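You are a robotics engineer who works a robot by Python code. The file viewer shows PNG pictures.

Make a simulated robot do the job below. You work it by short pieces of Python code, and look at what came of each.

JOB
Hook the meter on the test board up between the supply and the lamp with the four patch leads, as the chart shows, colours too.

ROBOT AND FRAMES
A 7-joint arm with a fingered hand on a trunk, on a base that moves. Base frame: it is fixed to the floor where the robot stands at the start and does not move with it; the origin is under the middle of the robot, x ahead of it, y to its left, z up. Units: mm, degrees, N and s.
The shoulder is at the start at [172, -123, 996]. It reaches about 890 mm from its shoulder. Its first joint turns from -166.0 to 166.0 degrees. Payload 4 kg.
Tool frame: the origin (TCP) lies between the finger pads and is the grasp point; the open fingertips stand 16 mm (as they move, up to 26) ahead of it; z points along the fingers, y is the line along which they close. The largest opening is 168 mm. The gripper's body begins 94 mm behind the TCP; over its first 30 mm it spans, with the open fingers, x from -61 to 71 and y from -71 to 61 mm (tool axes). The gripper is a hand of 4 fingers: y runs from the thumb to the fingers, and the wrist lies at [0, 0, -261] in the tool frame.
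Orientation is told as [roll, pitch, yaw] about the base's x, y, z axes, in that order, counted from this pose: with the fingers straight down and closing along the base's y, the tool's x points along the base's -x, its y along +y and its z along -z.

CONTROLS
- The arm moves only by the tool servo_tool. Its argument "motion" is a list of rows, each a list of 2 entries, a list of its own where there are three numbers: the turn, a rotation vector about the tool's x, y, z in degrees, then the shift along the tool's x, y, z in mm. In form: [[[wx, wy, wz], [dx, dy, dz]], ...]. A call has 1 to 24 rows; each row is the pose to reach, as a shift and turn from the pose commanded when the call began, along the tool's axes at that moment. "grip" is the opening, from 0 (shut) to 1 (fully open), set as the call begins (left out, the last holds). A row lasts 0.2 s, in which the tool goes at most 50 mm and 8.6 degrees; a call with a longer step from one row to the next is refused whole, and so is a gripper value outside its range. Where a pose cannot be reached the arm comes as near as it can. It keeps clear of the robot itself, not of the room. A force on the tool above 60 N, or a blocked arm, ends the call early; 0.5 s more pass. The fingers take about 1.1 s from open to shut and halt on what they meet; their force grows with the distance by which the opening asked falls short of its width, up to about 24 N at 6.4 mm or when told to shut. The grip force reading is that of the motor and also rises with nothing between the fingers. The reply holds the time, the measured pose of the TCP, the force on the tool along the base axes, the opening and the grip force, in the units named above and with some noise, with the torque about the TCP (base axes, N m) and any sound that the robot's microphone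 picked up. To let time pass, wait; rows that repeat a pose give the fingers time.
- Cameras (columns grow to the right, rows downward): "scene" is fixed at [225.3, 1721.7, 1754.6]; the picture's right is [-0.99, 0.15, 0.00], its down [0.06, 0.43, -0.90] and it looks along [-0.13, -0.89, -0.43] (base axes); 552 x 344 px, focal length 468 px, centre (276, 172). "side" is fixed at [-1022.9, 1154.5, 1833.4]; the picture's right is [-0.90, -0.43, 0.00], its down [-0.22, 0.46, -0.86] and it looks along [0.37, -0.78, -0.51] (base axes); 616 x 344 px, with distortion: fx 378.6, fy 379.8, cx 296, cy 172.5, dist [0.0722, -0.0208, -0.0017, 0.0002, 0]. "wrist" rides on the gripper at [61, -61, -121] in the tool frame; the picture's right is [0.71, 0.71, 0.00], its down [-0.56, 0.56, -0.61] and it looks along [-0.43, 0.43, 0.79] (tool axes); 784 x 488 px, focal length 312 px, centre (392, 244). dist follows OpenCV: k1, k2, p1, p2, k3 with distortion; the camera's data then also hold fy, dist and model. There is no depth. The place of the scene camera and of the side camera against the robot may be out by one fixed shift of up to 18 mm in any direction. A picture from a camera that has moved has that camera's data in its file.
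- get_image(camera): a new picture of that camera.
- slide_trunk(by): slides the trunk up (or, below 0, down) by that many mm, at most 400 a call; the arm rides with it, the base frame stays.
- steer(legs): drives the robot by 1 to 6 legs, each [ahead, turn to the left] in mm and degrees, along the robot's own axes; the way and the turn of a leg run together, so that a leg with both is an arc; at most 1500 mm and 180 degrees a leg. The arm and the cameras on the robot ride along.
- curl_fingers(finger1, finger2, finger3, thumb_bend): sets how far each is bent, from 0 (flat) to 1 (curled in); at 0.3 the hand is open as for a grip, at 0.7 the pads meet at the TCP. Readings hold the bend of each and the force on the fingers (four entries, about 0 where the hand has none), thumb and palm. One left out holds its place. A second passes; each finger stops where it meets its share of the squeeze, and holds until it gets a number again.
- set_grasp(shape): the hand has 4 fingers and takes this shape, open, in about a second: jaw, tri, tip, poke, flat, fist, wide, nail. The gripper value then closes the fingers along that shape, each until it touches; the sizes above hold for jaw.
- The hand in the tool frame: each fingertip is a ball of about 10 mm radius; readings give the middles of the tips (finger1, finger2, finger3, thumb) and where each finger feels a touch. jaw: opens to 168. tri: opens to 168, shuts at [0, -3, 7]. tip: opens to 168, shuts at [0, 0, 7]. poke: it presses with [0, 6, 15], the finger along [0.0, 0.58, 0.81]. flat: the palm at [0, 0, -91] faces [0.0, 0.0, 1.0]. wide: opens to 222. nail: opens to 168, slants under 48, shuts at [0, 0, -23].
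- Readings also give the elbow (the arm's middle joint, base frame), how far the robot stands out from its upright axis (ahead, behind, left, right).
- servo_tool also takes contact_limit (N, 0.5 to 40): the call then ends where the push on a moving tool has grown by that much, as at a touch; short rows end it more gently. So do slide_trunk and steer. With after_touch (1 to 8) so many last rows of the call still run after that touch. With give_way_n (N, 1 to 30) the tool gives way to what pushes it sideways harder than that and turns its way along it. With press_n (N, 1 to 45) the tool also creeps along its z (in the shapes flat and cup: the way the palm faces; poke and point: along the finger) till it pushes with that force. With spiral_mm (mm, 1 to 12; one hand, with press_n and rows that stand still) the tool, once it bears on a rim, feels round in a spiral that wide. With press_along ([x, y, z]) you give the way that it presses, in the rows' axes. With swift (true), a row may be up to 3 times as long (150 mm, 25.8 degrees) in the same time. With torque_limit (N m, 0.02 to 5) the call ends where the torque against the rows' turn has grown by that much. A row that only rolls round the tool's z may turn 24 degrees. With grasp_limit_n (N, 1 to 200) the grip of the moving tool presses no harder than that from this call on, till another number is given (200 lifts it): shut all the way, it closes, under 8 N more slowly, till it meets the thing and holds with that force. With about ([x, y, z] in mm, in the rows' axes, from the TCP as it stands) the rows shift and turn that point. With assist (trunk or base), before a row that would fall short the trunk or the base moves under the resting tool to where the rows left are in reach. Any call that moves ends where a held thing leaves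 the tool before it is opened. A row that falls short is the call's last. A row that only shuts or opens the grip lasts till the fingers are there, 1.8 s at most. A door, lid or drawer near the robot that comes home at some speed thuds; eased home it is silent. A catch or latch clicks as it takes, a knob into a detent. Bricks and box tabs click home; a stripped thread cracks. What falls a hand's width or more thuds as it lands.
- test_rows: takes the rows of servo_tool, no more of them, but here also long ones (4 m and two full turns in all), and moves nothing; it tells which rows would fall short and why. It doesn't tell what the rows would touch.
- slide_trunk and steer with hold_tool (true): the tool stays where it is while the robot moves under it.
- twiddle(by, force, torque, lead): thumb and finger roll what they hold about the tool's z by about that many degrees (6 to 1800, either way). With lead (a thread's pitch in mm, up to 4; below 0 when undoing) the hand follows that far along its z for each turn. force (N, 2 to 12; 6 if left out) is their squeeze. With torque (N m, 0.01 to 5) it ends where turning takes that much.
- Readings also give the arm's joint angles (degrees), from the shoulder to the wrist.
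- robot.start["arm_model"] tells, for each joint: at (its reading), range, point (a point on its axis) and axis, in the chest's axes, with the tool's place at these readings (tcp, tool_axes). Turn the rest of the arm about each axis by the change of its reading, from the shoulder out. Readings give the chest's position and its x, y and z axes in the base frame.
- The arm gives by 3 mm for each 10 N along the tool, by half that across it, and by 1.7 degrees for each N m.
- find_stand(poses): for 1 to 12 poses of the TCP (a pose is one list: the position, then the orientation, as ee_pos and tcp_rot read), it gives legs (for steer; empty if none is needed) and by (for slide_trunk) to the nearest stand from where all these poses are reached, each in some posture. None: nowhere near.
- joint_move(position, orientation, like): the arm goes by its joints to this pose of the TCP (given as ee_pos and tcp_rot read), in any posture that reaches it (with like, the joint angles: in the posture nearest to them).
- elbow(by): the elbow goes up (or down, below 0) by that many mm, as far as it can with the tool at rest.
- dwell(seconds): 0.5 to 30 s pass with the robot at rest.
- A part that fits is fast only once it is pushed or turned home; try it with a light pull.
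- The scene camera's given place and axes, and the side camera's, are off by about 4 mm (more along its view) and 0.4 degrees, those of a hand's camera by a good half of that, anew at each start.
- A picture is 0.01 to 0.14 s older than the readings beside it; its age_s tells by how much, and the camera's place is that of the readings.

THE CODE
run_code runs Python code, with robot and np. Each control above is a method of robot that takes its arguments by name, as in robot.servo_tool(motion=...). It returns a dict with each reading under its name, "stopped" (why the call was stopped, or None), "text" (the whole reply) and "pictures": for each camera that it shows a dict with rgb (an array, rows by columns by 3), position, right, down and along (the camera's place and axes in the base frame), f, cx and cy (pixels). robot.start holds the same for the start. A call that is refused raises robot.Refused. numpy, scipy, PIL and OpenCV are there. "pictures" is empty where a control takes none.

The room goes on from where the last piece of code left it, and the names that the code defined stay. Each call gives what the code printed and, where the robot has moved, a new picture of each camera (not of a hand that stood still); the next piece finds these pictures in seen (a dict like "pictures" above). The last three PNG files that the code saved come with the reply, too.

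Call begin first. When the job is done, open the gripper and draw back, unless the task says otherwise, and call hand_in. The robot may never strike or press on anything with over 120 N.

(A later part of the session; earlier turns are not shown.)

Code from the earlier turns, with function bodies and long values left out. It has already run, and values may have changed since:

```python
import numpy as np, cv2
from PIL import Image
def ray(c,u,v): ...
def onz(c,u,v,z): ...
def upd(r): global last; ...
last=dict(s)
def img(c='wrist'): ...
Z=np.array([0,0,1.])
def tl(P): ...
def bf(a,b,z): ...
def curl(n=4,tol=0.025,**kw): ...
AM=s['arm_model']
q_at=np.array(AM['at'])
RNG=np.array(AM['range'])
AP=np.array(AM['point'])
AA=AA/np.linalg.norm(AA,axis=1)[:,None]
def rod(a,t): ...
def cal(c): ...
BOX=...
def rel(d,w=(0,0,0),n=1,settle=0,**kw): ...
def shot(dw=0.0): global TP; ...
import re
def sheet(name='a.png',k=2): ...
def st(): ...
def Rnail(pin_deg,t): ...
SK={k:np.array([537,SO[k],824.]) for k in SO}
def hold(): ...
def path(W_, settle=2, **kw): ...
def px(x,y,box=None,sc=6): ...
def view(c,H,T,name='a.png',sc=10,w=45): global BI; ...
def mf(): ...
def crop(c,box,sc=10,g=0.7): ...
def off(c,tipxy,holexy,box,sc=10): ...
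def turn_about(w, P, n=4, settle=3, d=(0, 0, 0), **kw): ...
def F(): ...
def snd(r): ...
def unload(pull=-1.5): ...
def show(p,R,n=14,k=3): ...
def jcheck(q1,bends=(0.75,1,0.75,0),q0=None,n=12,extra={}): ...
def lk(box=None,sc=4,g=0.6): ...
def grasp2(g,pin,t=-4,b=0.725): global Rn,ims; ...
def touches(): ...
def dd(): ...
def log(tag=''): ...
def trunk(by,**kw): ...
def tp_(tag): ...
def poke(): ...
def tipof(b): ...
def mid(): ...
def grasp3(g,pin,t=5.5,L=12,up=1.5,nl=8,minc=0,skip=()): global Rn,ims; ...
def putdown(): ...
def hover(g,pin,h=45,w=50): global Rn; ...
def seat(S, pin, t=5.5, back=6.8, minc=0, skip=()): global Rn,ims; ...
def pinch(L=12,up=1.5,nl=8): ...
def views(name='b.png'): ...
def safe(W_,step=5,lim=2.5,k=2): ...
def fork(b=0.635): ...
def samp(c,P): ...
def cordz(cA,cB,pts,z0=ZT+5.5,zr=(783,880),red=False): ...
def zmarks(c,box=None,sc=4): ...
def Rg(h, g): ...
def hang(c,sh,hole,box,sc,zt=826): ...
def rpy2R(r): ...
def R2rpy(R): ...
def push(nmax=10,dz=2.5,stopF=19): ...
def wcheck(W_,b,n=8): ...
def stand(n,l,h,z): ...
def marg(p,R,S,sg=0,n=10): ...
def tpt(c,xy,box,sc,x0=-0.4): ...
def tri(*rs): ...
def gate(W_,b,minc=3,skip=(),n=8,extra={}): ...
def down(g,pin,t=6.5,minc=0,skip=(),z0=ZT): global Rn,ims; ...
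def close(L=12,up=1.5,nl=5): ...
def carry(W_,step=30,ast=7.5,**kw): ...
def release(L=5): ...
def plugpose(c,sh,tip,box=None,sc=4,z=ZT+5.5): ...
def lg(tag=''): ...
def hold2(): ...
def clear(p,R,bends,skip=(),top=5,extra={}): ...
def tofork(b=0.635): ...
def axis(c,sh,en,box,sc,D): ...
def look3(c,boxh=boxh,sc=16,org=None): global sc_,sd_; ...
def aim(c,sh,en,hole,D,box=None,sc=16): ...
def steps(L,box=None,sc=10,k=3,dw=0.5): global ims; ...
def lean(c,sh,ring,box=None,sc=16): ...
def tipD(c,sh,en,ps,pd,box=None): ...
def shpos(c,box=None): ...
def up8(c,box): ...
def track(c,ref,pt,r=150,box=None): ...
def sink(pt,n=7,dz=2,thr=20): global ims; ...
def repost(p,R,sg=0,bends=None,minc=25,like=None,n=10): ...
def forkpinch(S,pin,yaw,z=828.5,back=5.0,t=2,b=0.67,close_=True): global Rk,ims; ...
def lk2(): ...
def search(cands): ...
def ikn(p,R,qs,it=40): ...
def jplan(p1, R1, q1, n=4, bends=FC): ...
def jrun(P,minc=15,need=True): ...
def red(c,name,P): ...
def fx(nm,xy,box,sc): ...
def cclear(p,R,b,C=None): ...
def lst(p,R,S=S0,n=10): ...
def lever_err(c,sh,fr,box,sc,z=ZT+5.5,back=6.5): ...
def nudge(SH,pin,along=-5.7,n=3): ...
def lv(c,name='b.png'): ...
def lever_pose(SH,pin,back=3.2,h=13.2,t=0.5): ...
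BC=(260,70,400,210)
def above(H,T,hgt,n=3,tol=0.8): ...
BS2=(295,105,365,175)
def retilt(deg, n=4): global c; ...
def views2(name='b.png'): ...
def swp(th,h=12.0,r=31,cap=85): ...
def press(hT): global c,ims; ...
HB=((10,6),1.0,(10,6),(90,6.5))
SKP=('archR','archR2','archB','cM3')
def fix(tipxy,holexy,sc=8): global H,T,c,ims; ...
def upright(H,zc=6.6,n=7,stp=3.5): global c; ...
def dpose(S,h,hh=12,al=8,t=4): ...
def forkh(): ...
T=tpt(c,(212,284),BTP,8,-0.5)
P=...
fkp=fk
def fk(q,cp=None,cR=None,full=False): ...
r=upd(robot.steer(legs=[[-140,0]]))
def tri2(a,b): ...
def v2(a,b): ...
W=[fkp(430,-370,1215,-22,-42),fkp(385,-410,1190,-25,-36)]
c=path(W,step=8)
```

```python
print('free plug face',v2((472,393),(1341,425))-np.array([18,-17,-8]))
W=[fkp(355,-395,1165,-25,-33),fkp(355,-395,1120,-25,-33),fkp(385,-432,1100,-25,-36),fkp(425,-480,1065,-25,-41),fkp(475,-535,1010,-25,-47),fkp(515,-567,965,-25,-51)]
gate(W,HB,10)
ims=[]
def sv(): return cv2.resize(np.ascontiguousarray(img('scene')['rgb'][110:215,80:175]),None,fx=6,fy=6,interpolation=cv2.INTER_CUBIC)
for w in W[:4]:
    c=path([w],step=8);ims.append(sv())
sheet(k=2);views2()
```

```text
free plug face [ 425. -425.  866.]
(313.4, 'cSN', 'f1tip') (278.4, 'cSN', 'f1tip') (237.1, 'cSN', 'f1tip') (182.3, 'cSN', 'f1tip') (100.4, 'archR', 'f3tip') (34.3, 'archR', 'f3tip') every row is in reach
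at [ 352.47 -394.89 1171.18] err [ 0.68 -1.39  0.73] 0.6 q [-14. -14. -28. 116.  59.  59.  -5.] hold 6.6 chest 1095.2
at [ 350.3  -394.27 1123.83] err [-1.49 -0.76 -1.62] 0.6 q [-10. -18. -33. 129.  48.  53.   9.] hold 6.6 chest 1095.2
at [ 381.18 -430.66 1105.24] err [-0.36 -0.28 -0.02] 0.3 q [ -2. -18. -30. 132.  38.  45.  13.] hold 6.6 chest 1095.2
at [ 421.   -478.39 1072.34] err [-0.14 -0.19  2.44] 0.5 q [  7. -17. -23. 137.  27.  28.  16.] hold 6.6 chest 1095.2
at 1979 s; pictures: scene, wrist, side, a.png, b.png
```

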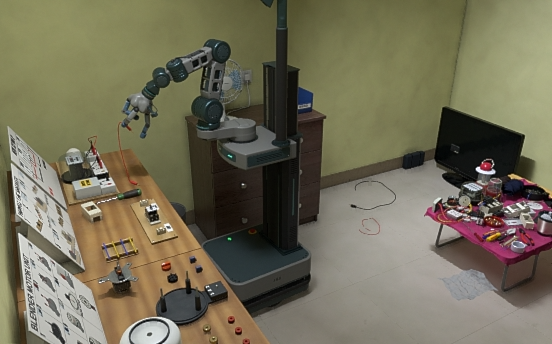

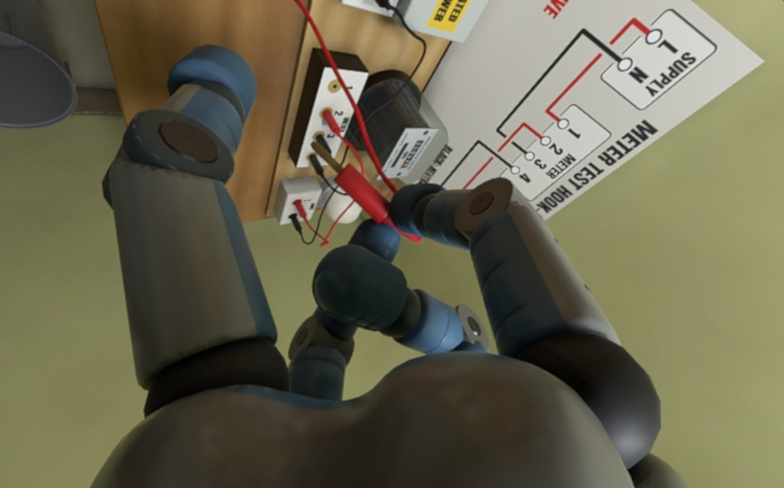

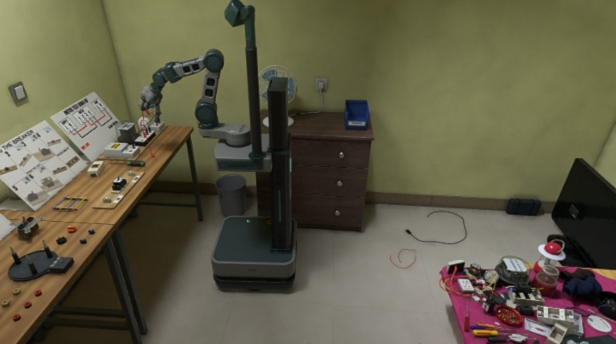

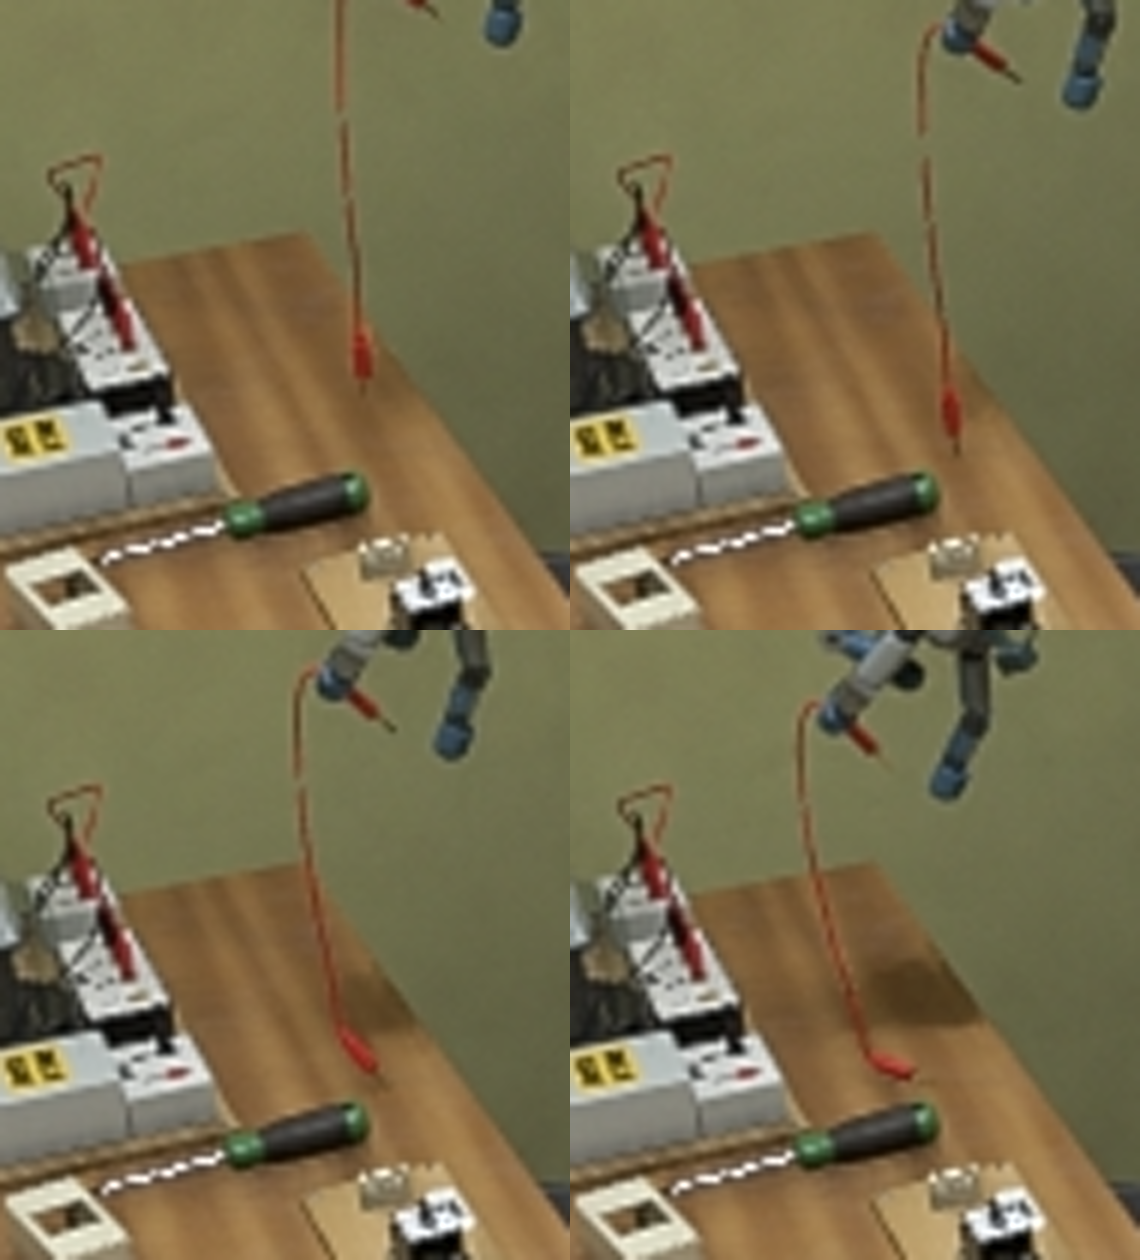

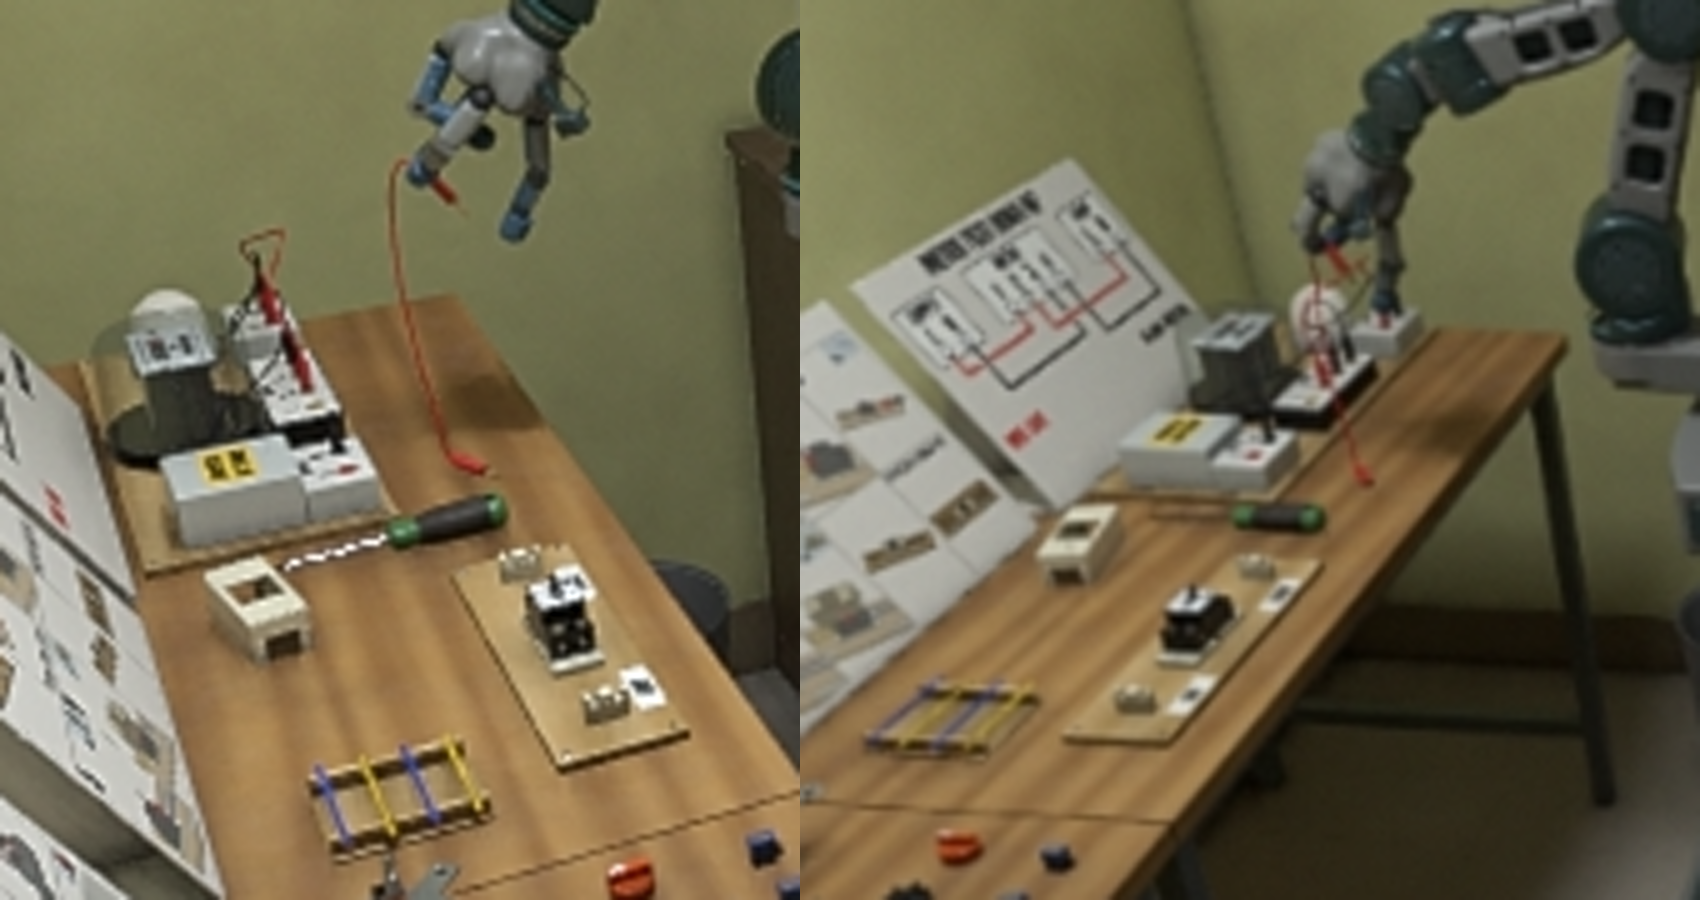

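```python
ims=[]
for w in W[4:]:
    c=path([w],step=8);ims.append(sv())
sheet(k=2);views();st()
for h in (-15,-20,-25,-30,-35):
    R=Rnail(h,-51);p=bf(*SK['M1'][:2],859)-R@np.array([0,0,6.5]);print(h,clear(p,R,((10,6),1.0,(10,6),(80,6.5)),skip=SKP+('cSN',),top=5))
```

```text
at [ 472.63 -533.54 1014.29] err [ 1.94 -0.55 -0.14] 0.4 q [ 15. -15.  -6. 139.  20.   3.  18.] hold 6.6 chest 1095.2
at [ 507.72 -564.5   969.62] err [-2.7   0.37  0.53] 0.4 q [ 18. -14.   9. 136.  18. -14.  19.] hold 6.6 chest 1095.3
  tips [[10.9, 0.6, 5.5], [0.3, -23.7, -51.9], [-10.8, -0.3, 5.7], [0.0, -88.9, 7.2]] ff [7.0, 0.1, 6.6, 0.1, 0.0] gf 6.4 F [0.4, 0.8, 0.0] [0.13, -0.08, -0.11] 
  touch [[2.4, -0.8, 8.2], -, [-2.9, -1.1, 8.2], -]
-15 [(5.1, 'pM2', 'f3dist0.4'), (6.8, 'table', 'f4tip'), (7.6, 'board', 'f4tip'), (13.7, 'table', 'f4dist0.2'), (16.5, 'metT', 'f4tip')]
-20 [(6.4, 'board', 'f4tip'), (6.8, 'table', 'f4tip'), (7.2, 'pM2', 'f3dist0.2'), (13.7, 'table', 'f4dist0.2'), (15.1, 'metT', 'f4tip')]
-25 [(5.0, 'board', 'f4tip'), (6.8, 'table', 'f4tip'), (8.6, 'pM2', 'f3dist0.2'), (13.5, 'metT', 'f4tip'), (13.7, 'table', 'f4dist0.2')]
-30 [(3.3, 'board', 'f4tip'), (6.8, 'table', 'f4tip'), (10.2, 'pM2', 'f3dist0.2'), (11.7, 'metT', 'f4tip'), (13.7, 'table', 'f4dist0.2')]
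-35 [(1.6, 'board', 'f4tip'), (6.8, 'table', 'f4tip'), (10.3, 'metT', 'f4tip'), (11.8, 'pM2', 'f3dist0.2'), (13.7, 'table', 'f4dist0.2')]
at 1985 s; pictures: scene, wrist, side, a.png, b.png
```

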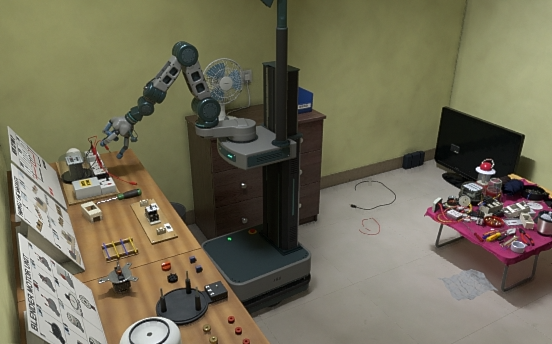

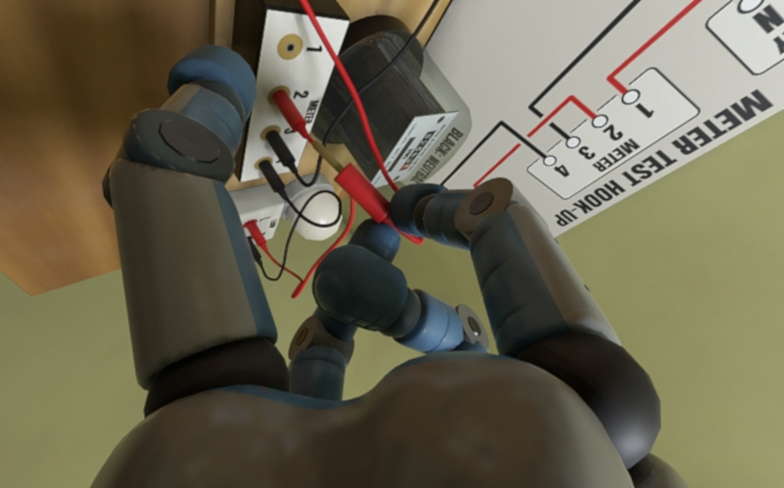

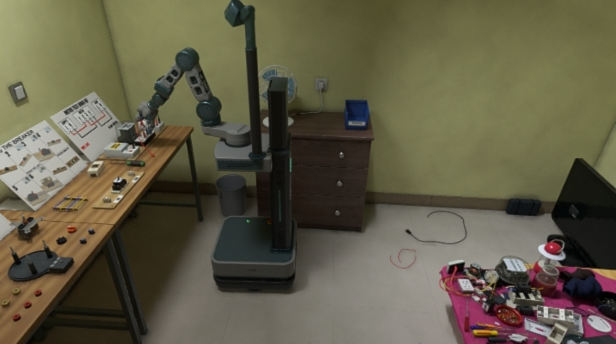

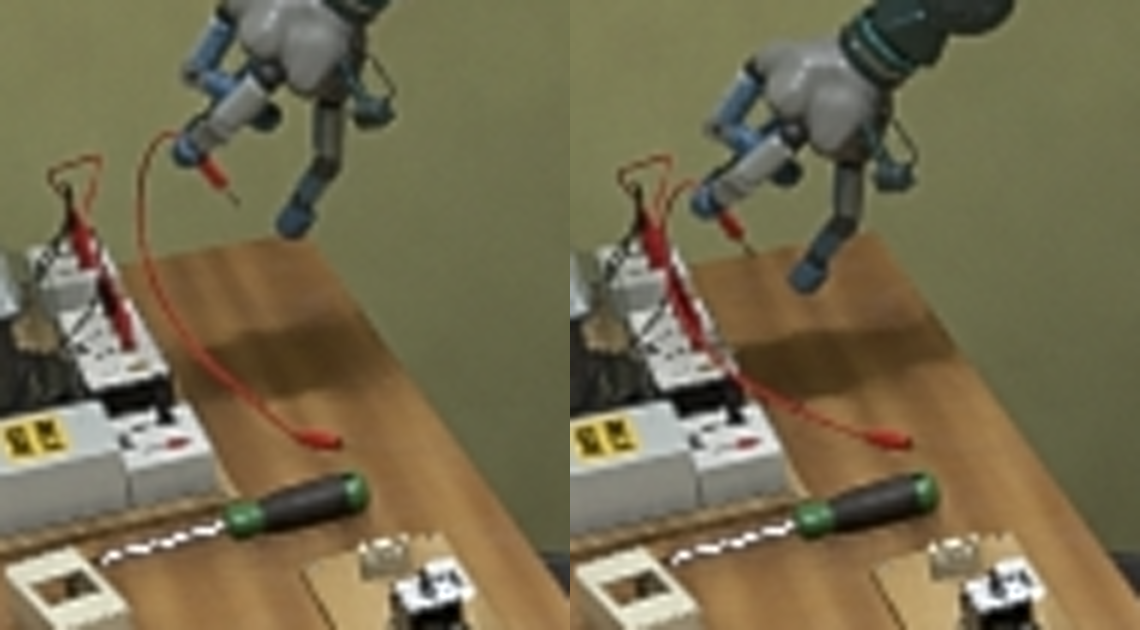

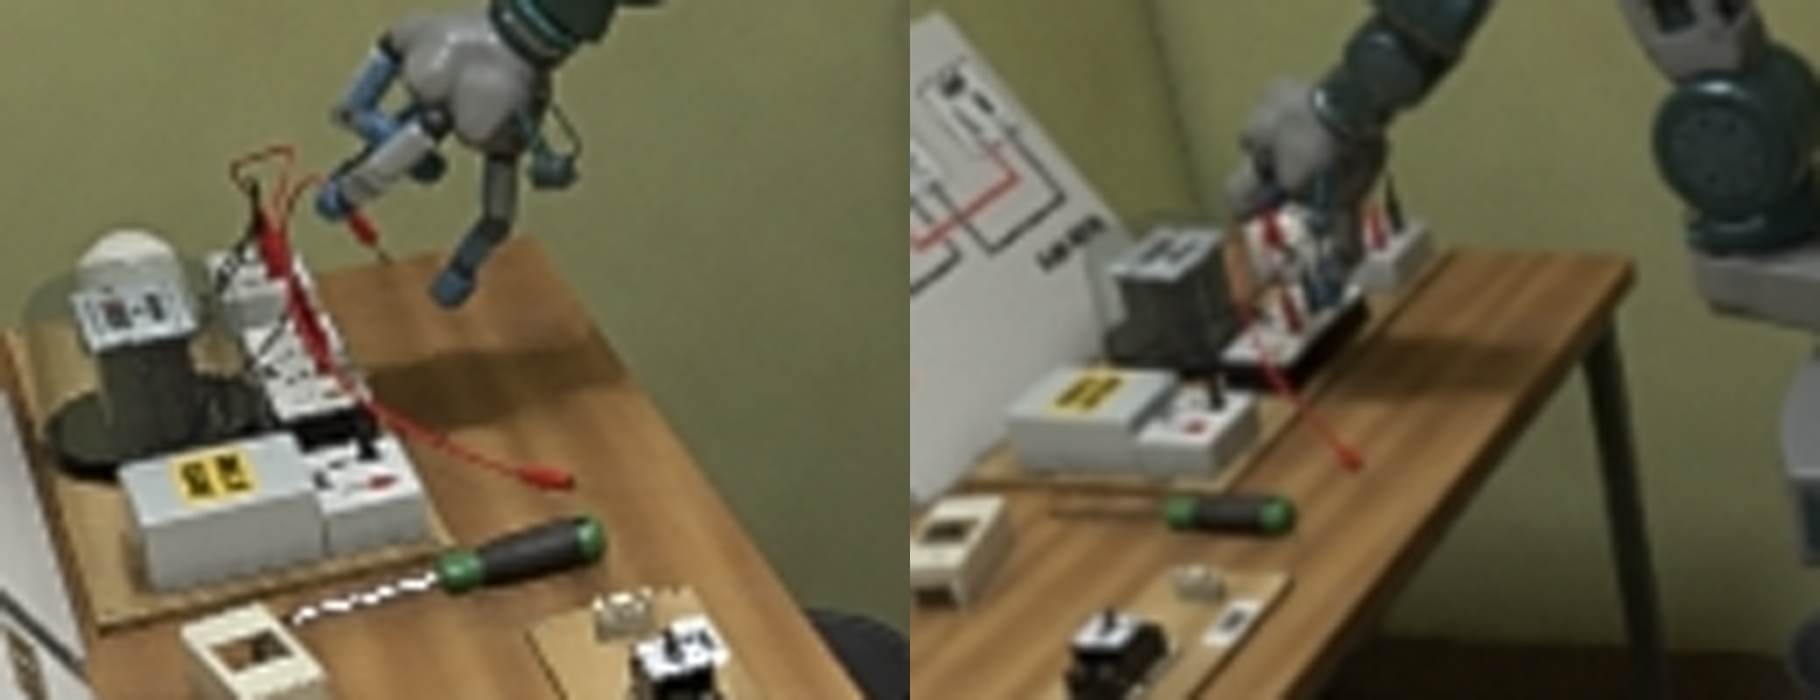

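```python
H=bf(*SK['M1'][:2],823.4);Ri=Rnail(-22,-51)
W=[(H+50*Z-Ri@T,Ri),(H+15*Z-Ri@T,Ri)]
gate(W,HB,3,skip=SKP+('cSN',))
c=path(W[:1],step=10);ims=[c['rgb']];c=path(W[1:],step=8);st()
Image.fromarray(crop(c,BC,7)).save('a.png');views()
```

```text
(13.3, 'meter', 'f1tip') (0.6, 'metT', 'f4tip') every row is in reach
Traceback (most recent call last):
  File "code339", line 3, in <module>
    gate(W,HB,3,skip=SKP+('cSN',))
    ~~~~^^^^^^^^^^^^^^^^^^^^^^^^^^
  File "code162", line 15, in gate
    t=testpath(W_);print(t[:330]);assert ok and t.startswith('every row'),'gate'
                                         ^^^^^^^^^^^^^^^^^^^^^^^^^^^^^^^^
AssertionError: gate
at 1985 s; pictures: scene, wrist, side
```

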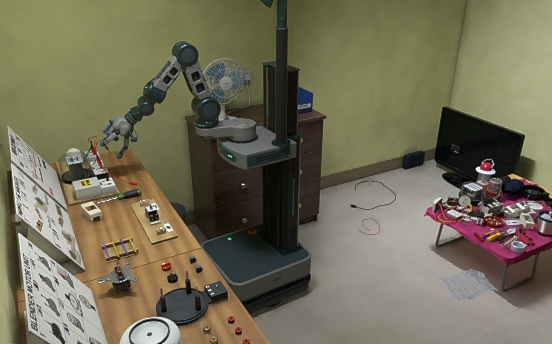

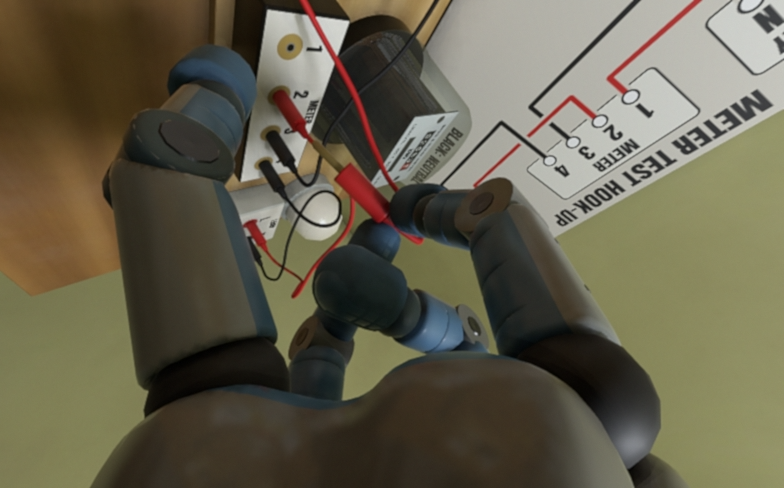

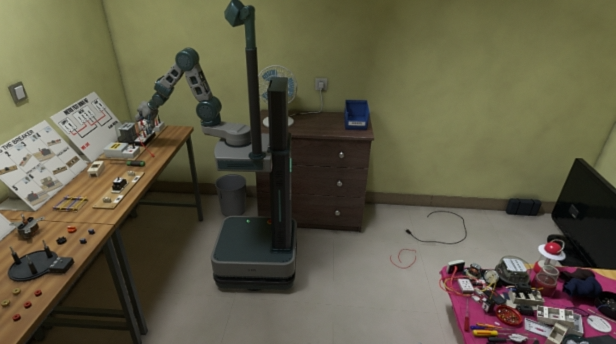

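```python
SK2=SKP+('cSN',)
for b in (0.32,0.28,0.25,0.385):print(b,tipof(b))
for t in (51,53,55):
  for th in ((89,7),(97,6.5)):
    R=Rnail(-22,-t);B=((10,6),1.0,(10,6),th)
    print(t,th,[clear(H+z*Z-R@T,R,B,skip=SK2,top=1)[0] for z in (15,5,-3)],'upright',clear(H+50*Z-R@np.array([0,0,6.5]),R,B,skip=SK2,top=1)[0],'final',clear(bf(*SK['M1'][:2],859)-R@np.array([0,0,6.5]),R,((10,6),1.0,(10,6),(80,6.5)),skip=SK2,top=2))
```

```text
0.32 [89.32  7.  ]
0.28 [95.94  5.4 ]
0.25 [99.6  3. ]
0.385 [75.73  7.  ]
51 (89, 7) [(-0.4, 'metT', 'f4tip'), (-0.4, 'metT', 'f4tip'), (-0.4, 'metT', 'f4tip')] upright (11.1, 'pM2', 'f3dist0.2') final [(5.9, 'board', 'f4tip'), (6.8, 'table', 'f4tip')]
51 (97, 6.5) [(2.8, 'meter', 'f1tip'), (2.8, 'meter', 'f1tip'), (-1.9, 'board', 'f4tip')] upright (8.0, 'table', 'f4tip') final [(5.9, 'board', 'f4tip'), (6.8, 'table', 'f4tip')]
53 (89, 7) [(-1.0, 'metT', 'f4tip'), (-1.0, 'metT', 'f4tip'), (-1.0, 'metT', 'f4tip')] upright (11.0, 'board', 'f4tip') final [(3.2, 'board', 'f4tip'), (5.1, 'table', 'f4tip')]
53 (97, 6.5) [(3.8, 'metT', 'f4tip'), (3.8, 'metT', 'f4tip'), (-3.5, 'board', 'f4tip')] upright (5.9, 'table', 'f4tip') final [(3.2, 'board', 'f4tip'), (5.1, 'table', 'f4tip')]
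55 (89, 7) [(-1.7, 'metT', 'f4tip'), (-1.7, 'metT', 'f4tip'), (-1.7, 'metT', 'f4tip')] upright (8.1, 'board', 'f4tip') final [(0.6, 'board', 'f4tip'), (3.5, 'table', 'f4tip')]
55 (97, 6.5) [(3.0, 'metT', 'f4tip'), (2.7, 'board', 'f4tip'), (-5.1, 'board', 'f4tip')] upright (3.9, 'table', 'f4tip') final [(0.6, 'board', 'f4tip'), (3.5, 'table', 'f4tip')]
at 1985 s; pictures: none, as the robot has not moved
```

```python
BOX['meter']=(575,690,-692,-585,780,905)
for h in (-12,-16,-20):
 for t in (48,50,52):
  for th in ((93,6.5),(96,5.4)):
    R=Rnail(h,-t);B=((10,6),1.0,(10,6),th)
    print(h,t,th[0],[clear(H+z*Z-R@T,R,B,skip=SK2,top=1)[0] for z in (10,-3)],'final',clear(bf(*SK['M1'][:2],859)-R@np.array([0,0,6.5]),R,((10,6),1.0,(10,6),(76,7)),skip=SK2,top=1))
```

```text
-12 48 93 [(5.3, 'metT', 'f4tip'), (3.1, 'board', 'f4tip')] final [(3.2, 'pM2', 'f3dist0.4')]
-12 48 96 [(7.9, 'meter', 'f3tip'), (3.0, 'board', 'f4tip')] final [(3.2, 'pM2', 'f3dist0.4')]
-12 50 93 [(4.7, 'metT', 'f4tip'), (1.6, 'board', 'f4tip')] final [(3.5, 'pM2', 'f3dist0.4')]
-12 50 96 [(7.4, 'metT', 'f4tip'), (1.4, 'board', 'f4tip')] final [(3.5, 'pM2', 'f3dist0.4')]
-12 52 93 [(3.9, 'metT', 'f4tip'), (0.1, 'board', 'f4tip')] final [(3.7, 'pM2', 'f3dist0.4')]
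-12 52 96 [(6.6, 'metT', 'f4tip'), (-0.2, 'board', 'f4tip')] final [(3.7, 'pM2', 'f3dist0.4')]
-16 48 93 [(4.7, 'metT', 'f4tip'), (2.9, 'board', 'f4tip')] final [(5.1, 'pM2', 'f3dist0.4')]
-16 48 96 [(7.2, 'meter', 'f1tip'), (2.6, 'board', 'f4tip')] final [(5.1, 'pM2', 'f3dist0.4')]
-16 50 93 [(4.0, 'metT', 'f4tip'), (1.4, 'board', 'f4tip')] final [(5.4, 'pM2', 'f3dist0.4')]
-16 50 96 [(6.6, 'metT', 'f4tip'), (1.0, 'board', 'f4tip')] final [(5.4, 'pM2', 'f3dist0.4')]
-16 52 93 [(3.3, 'metT', 'f4tip'), (-0.0, 'board', 'f4tip')] final [(5.4, 'board', 'f4tip')]
-16 52 96 [(5.9, 'metT', 'f4tip'), (-0.6, 'board', 'f4tip')] final [(5.4, 'board', 'f4tip')]
-20 48 93 [(3.8, 'metT', 'f4tip'), (2.7, 'board', 'f4tip')] final [(7.0, 'pM2', 'f3dist0.2')]
-20 48 96 [(6.0, 'meter', 'f1tip'), (2.1, 'board', 'f4tip')] final [(7.0, 'pM2', 'f3dist0.2')]
-20 50 93 [(3.1, 'metT', 'f4tip'), (1.2, 'board', 'f4tip')] final [(7.1, 'pM2', 'f3dist0.2')]
-20 50 96 [(5.7, 'metT', 'f4tip'), (0.5, 'board', 'f4tip')] final [(7.1, 'pM2', 'f3dist0.2')]
-20 52 93 [(2.4, 'metT', 'f4tip'), (-0.2, 'board', 'f4tip')] final [(4.7, 'board', 'f4tip')]
-20 52 96 [(5.0, 'metT', 'f4tip'), (-1.0, 'board', 'f4tip')] final [(4.7, 'board', 'f4tip')]
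at 1985 s; pictures: none, as the robot has not moved
```

```python
curl(thumb_bend=0.25,tol=0.02);curl(thumb_bend=0.295,tol=0.01)
th=last['fingertips'][3];HB2=((10,6),1.0,(10,6),(-th[1],th[2]))
Ri=Rnail(-18,-49)
W=[(H+50*Z-Ri@T,Ri),(H+15*Z-Ri@T,Ri)]
gate(W,HB2,3,skip=SK2)
c=path(W[:1],step=10);ims=[c['rgb']];c=path(W[1:],step=8);st()
Image.fromarray(crop(c,BC,7)).save('a.png');views()
```

```text
fingers gap 85.2 bend [0.7, 1.0, 0.7, 0.24] tips [[10.9, 0.6, 5.5], [0.3, -23.7, -51.9], [-10.8, -0.3, 5.7], [-0.6, -100.4, 3.1]] gf 6.9 [7.1, 0.0, 6.7, 0.0, 0.1, 0.1]
fingers gap 80.8 bend [0.7, 1.0, 0.7, 0.3] tips [[10.9, 0.6, 5.5], [0.3, -23.7, -51.9], [-10.8, -0.3, 5.7], [0.4, -95.1, 6.2]] gf 6.6 [6.9, 0.0, 6.5, 0.1, 0.0, 0.0]
(15.5, 'meter', 'f1tip') (5.4, 'metT', 'f4tip') every row is in reach
at [ 553.98 -582.72  926.57] err [ 0.54  0.26 -1.05] 0.3 q [ 25. -14.  24. 124.   8. -17.   8.] hold 6.6 chest 1095.2
at [ 553.83 -584.12  891.3 ] err [ 0.39 -1.13 -1.32] 0.3 q [ 25. -14.  30. 124.   7. -22.   9.] hold 6.5 chest 1095.2
  tips [[10.9, 0.6, 5.5], [0.3, -23.7, -51.9], [-10.8, -0.3, 5.7], [0.4, -95.1, 6.2]] ff [6.9, 0.0, 6.5, 0.1, 0.0] gf 7.2 F [-0.6, 0.9, 0.1] [-0.03, -0.13, -0.44] 
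  touch [[2.7, -0.8, 7.8], -, [-3.6, -0.6, 7.9], -]
at 1990 s; pictures: scene, wrist, side, a.png, b.png
```

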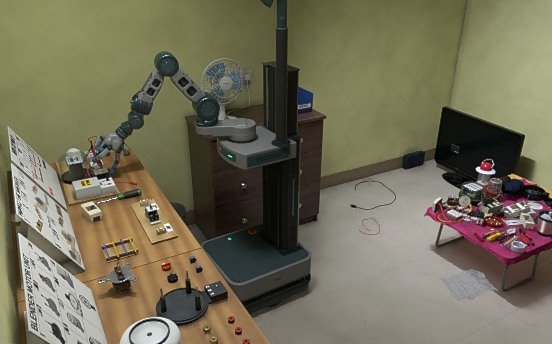

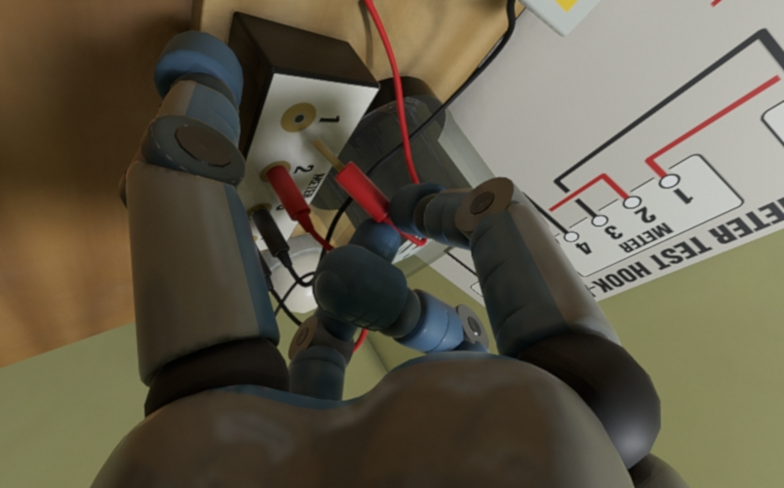

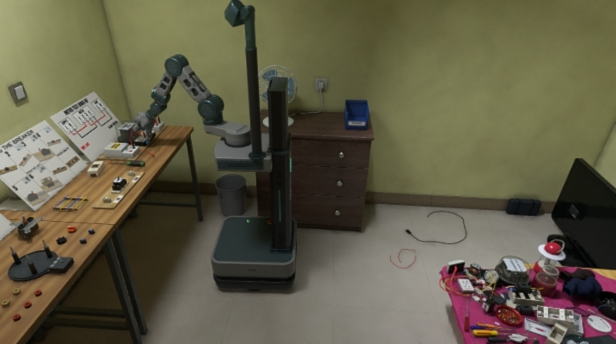

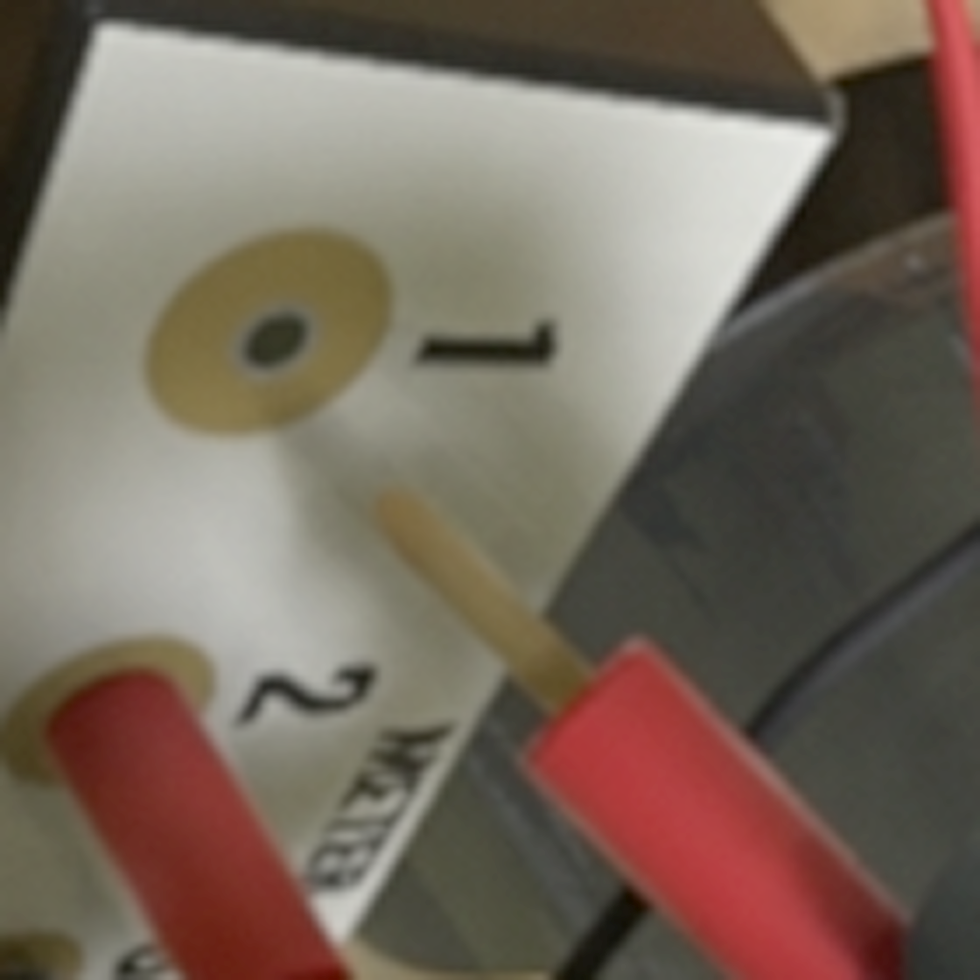

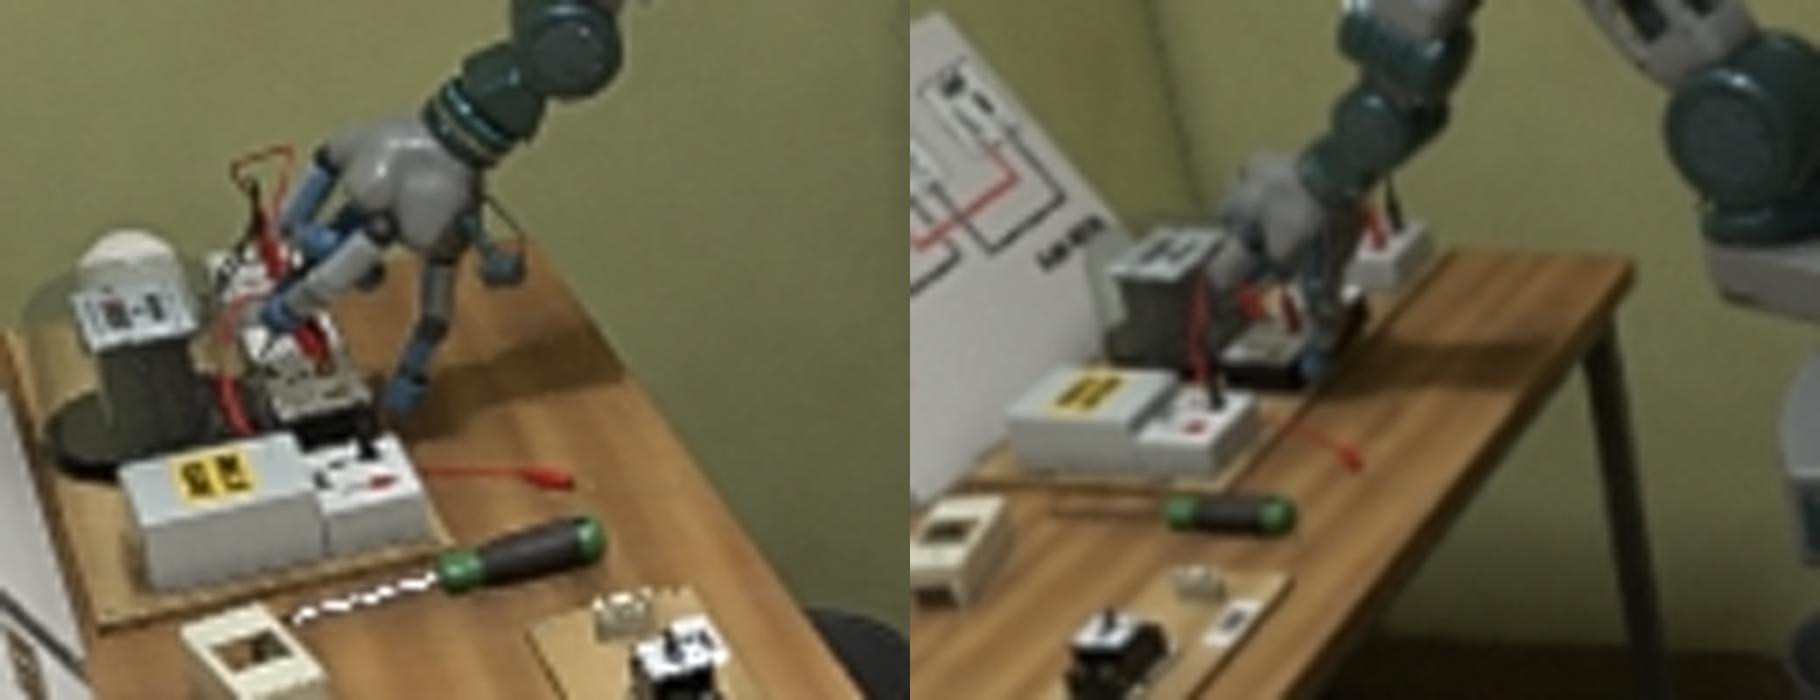

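```python
H=onz(cal(c),*px(276,342,BC,7),823.4);T=tpt(c,(387,497),BC,7,-0.5);print(tl(H),T)
c=above(H,T,2.5); st(); Image.fromarray(crop(c,BS2,8,0.7)).save('a.png')
```

```text
[ 534.73 -579.06  823.4 ] [ -0.5  -53.09  20.59]
  e [ -0.4  -0.5 -14.4]
e [-0.3  0.1 -3.6] None [ 0.2 -0.3  0.1] 6.6
  tips [[10.9, 0.6, 5.5], [0.3, -23.7, -51.9], [-10.8, -0.3, 5.7], [0.4, -95.1, 6.2]] ff [6.9, 0.0, 6.6, 0.0, 0.0] gf 6.8 F [0.3, -0.2, 0.1] None 
  touch [[2.6, -1.2, 8.3], -, [-3.6, -1.5, 8.1], -]
at 1991 s; pictures: scene, wrist, side, a.png
```

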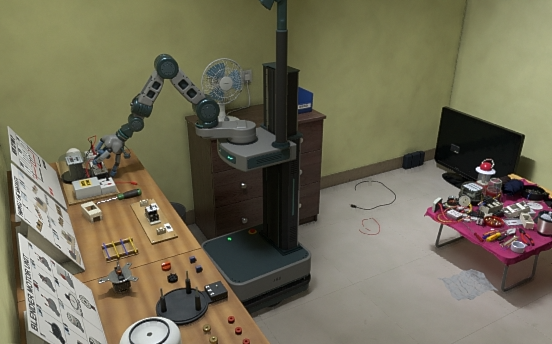

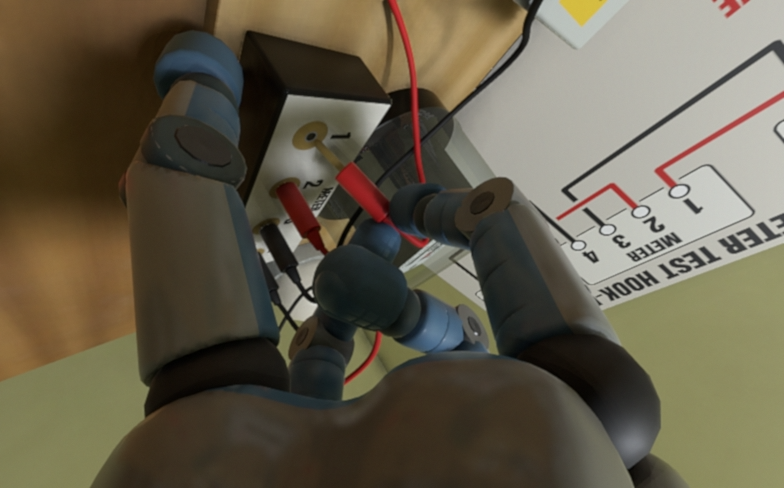

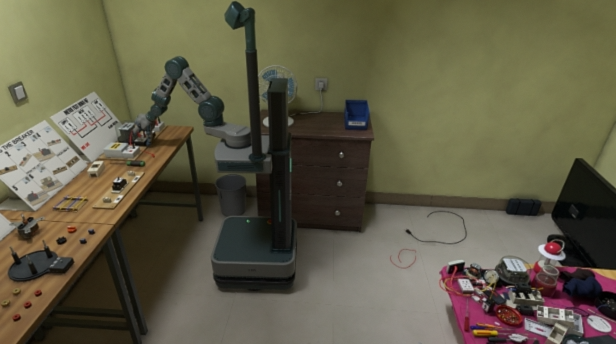

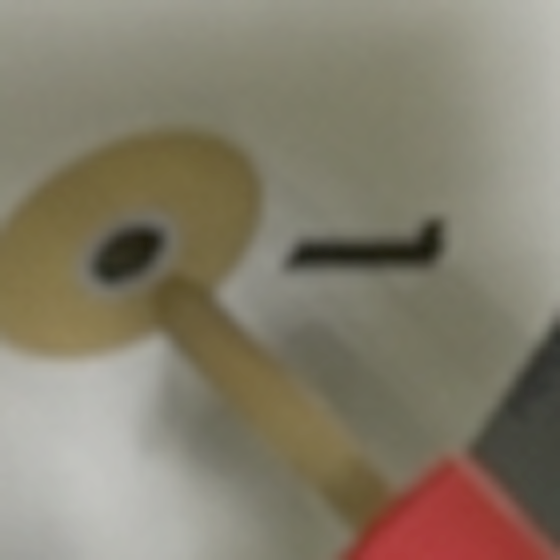

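```python
ims=[]
for k in range(4):
    r=trunk(-1.8,contact_limit=1.6);c=shot();e=H-(c['tp']+c['tR']@T);print(tl(e).round(1),r['stopped'] and 'stop',F(),last['finger forces'][:5]);ims.append(crop(c,BS2,8,0.7))
    if r['stopped'] or F()[2]>1.5 or e[2]>2.0:break
sheet(k=2)
```

```text
[-0.8 -0.  -2. ] None [ 0.   0.1 -1.2] [6.9, 0.0, 6.7, 0.1, 0.0]
[-0.2 -1.5  0.3] None [0.3 0.1 0.3] [7.1, 0.1, 6.7, 0.1, 0.0]
[-0.4 -0.9  1.4] None [-0.6  0.4 -0.2] [7.0, 0.1, 6.8, 0.0, 0.0]
[-1.3 -1.5  4.4] None [0.2 0.7 0.5] [7.1, 0.0, 6.7, 0.1, 0.3]
at 1994 s; pictures: scene, wrist, side, a.png
```

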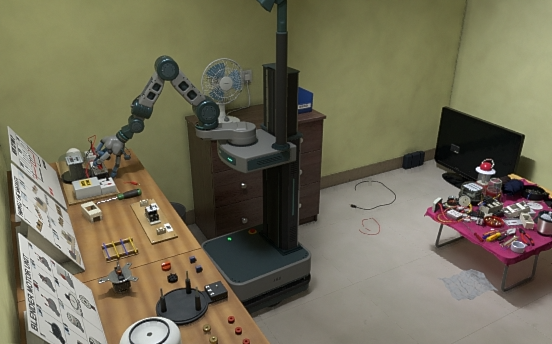

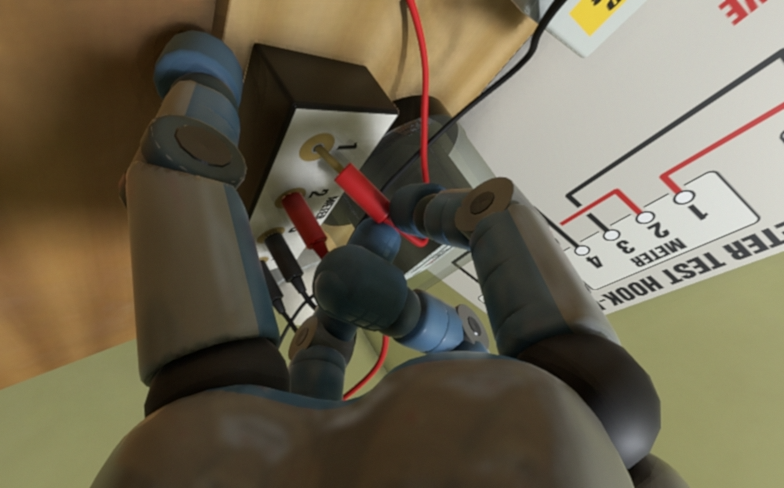

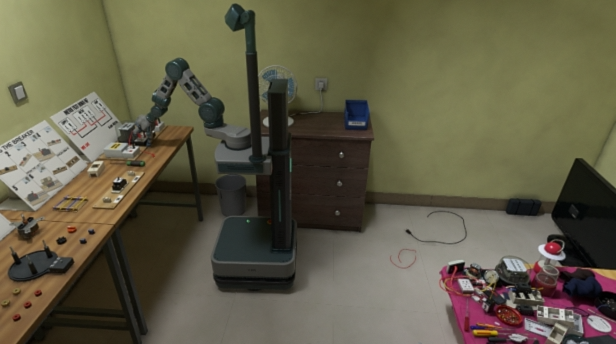

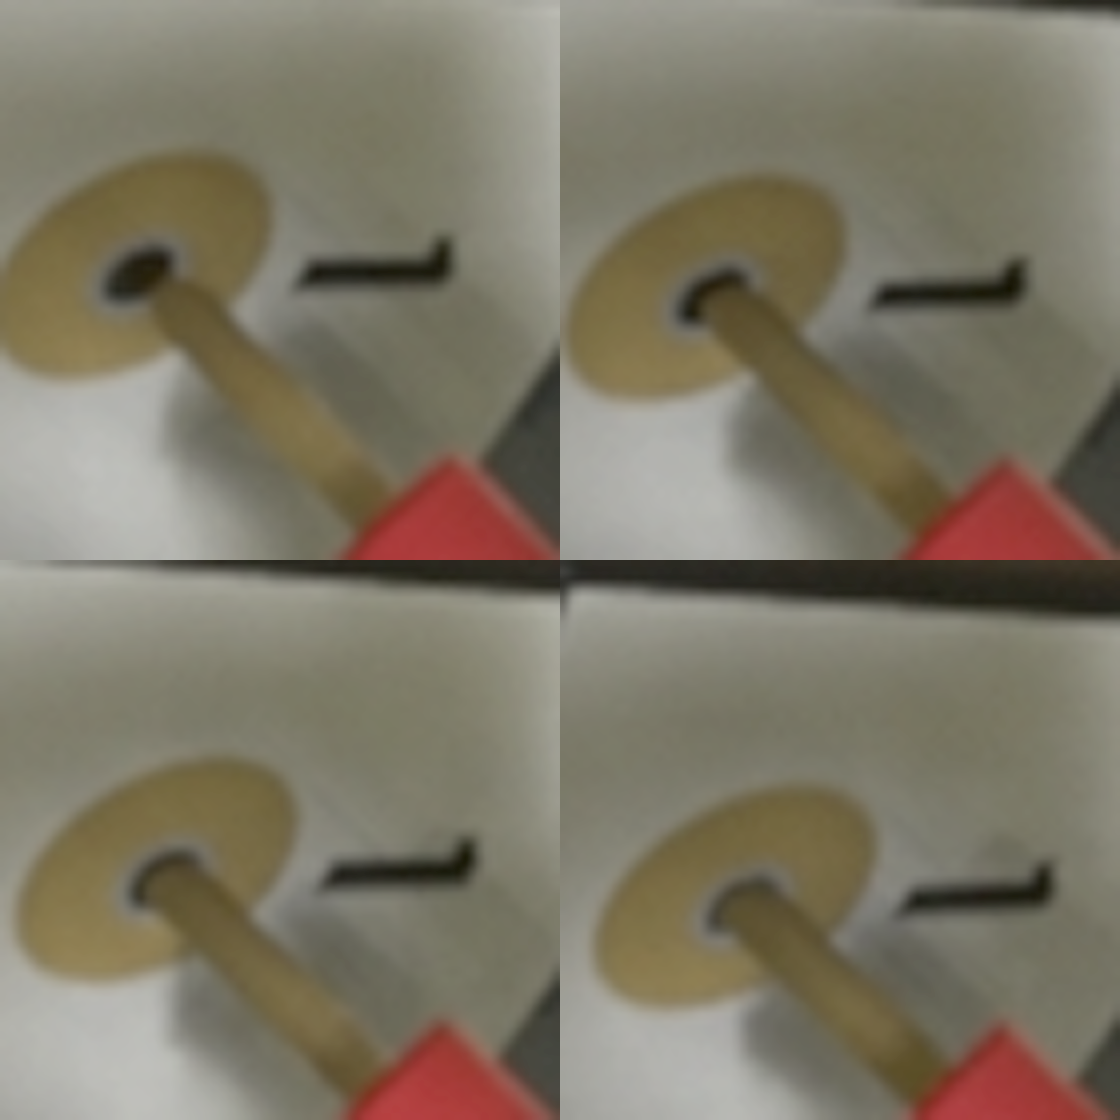

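```python
ims=[]
c=shot();B=c['tp']+c['tR']@np.array([0.2,-0.5,6.5]);e=H-B;e[2]=0
rel(e/np.linalg.norm(e)*3.5,n=2,settle=2);st()
upd(robot.curl_fingers(thumb_bend=0.32));st()
upright(H,6.5,n=8);sheet(k=4);st()
```

```text
tips [[10.9, 0.6, 5.5], [0.3, -23.7, -51.9], [-10.8, -0.3, 5.7], [0.4, -95.1, 6.2]] ff [7.7, 0.1, 6.7, 0.0, 0.0] gf 7.3 F [0.9, -0.1, 2.4] [1.08, 0.72, 3.03] 
  touch [[3.3, -1.1, 9.1], -, [-3.2, -0.6, 7.9], -]
  tips [[10.9, 0.6, 5.5], [0.3, -23.7, -51.9], [-10.8, -0.3, 5.7], [0.5, -89.4, 6.8]] ff [7.8, 0.1, 7.0, 0.1, 0.0] gf 6.9 F [0.6, 1.0, 2.3] [1.28, 0.2, 2.67] 
  touch [[3.1, -1.7, 7.4], -, [-2.4, -1.6, 7.9], -]
e [-22.3   6.5   0. ]    [ 552.  -581.8  869.6] [ 1.  -0.5  5.6] 8.1 [[2.5, -1.4, 8.8], [-3.5, -1.5, 7.3]] 0.1
e [-16.7   2.3   0. ]    [ 549.3 -583.8  870.3] [0.7 0.  5.1] 7.4 [[3.2, -0.7, 8.0], [-2.9, -0.4, 8.1]] 0.0
e [-13.9   4.3   0. ]    [ 546.3 -583.5  872.4] [ 1.7 -0.5  5.4] 7.5 [[3.7, -1.2, 7.8], [-2.6, 0.2, 7.9]] 0.1
e [-10.9   4.    0. ]    [ 543.2 -581.9  874. ] [ 1.3 -0.1  5.9] 7.6 [[3.9, -0.9, 8.0], [-3.2, 0.0, 7.9]] 0.0
e [-7.9  2.4  0. ]    [ 538.2 -579.8  871.1] [0.7 0.  6.4] 7.6 [[2.5, 0.3, 7.7], [-3.4, -0.1, 8.3]] 0.0
e [-2.8  0.4  0. ]    [ 536.  -578.4  870.5] [ 0.5 -0.   4.6] 7.5 [[2.8, 0.3, 7.8], [-3.4, 0.2, 8.1]] 0.1
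e [-0.7 -1.1  0. ]   tips [[10.9, 0.6, 5.5], [0.3, -23.7, -51.9], [-10.8, -0.3, 5.7], [0.5, -89.4, 6.8]] ff [8.1, 0.1, 7.5, 0.0, 0.1] gf 8.3 F [0.1, 0.5, 5.7] [0.44, 0.12, 4.64] 
  touch [[2.8, 0.3, 7.8], -, [-3.4, 0.2, 8.1], -]
at 2002 s; pictures: scene, wrist, side, a.png
```

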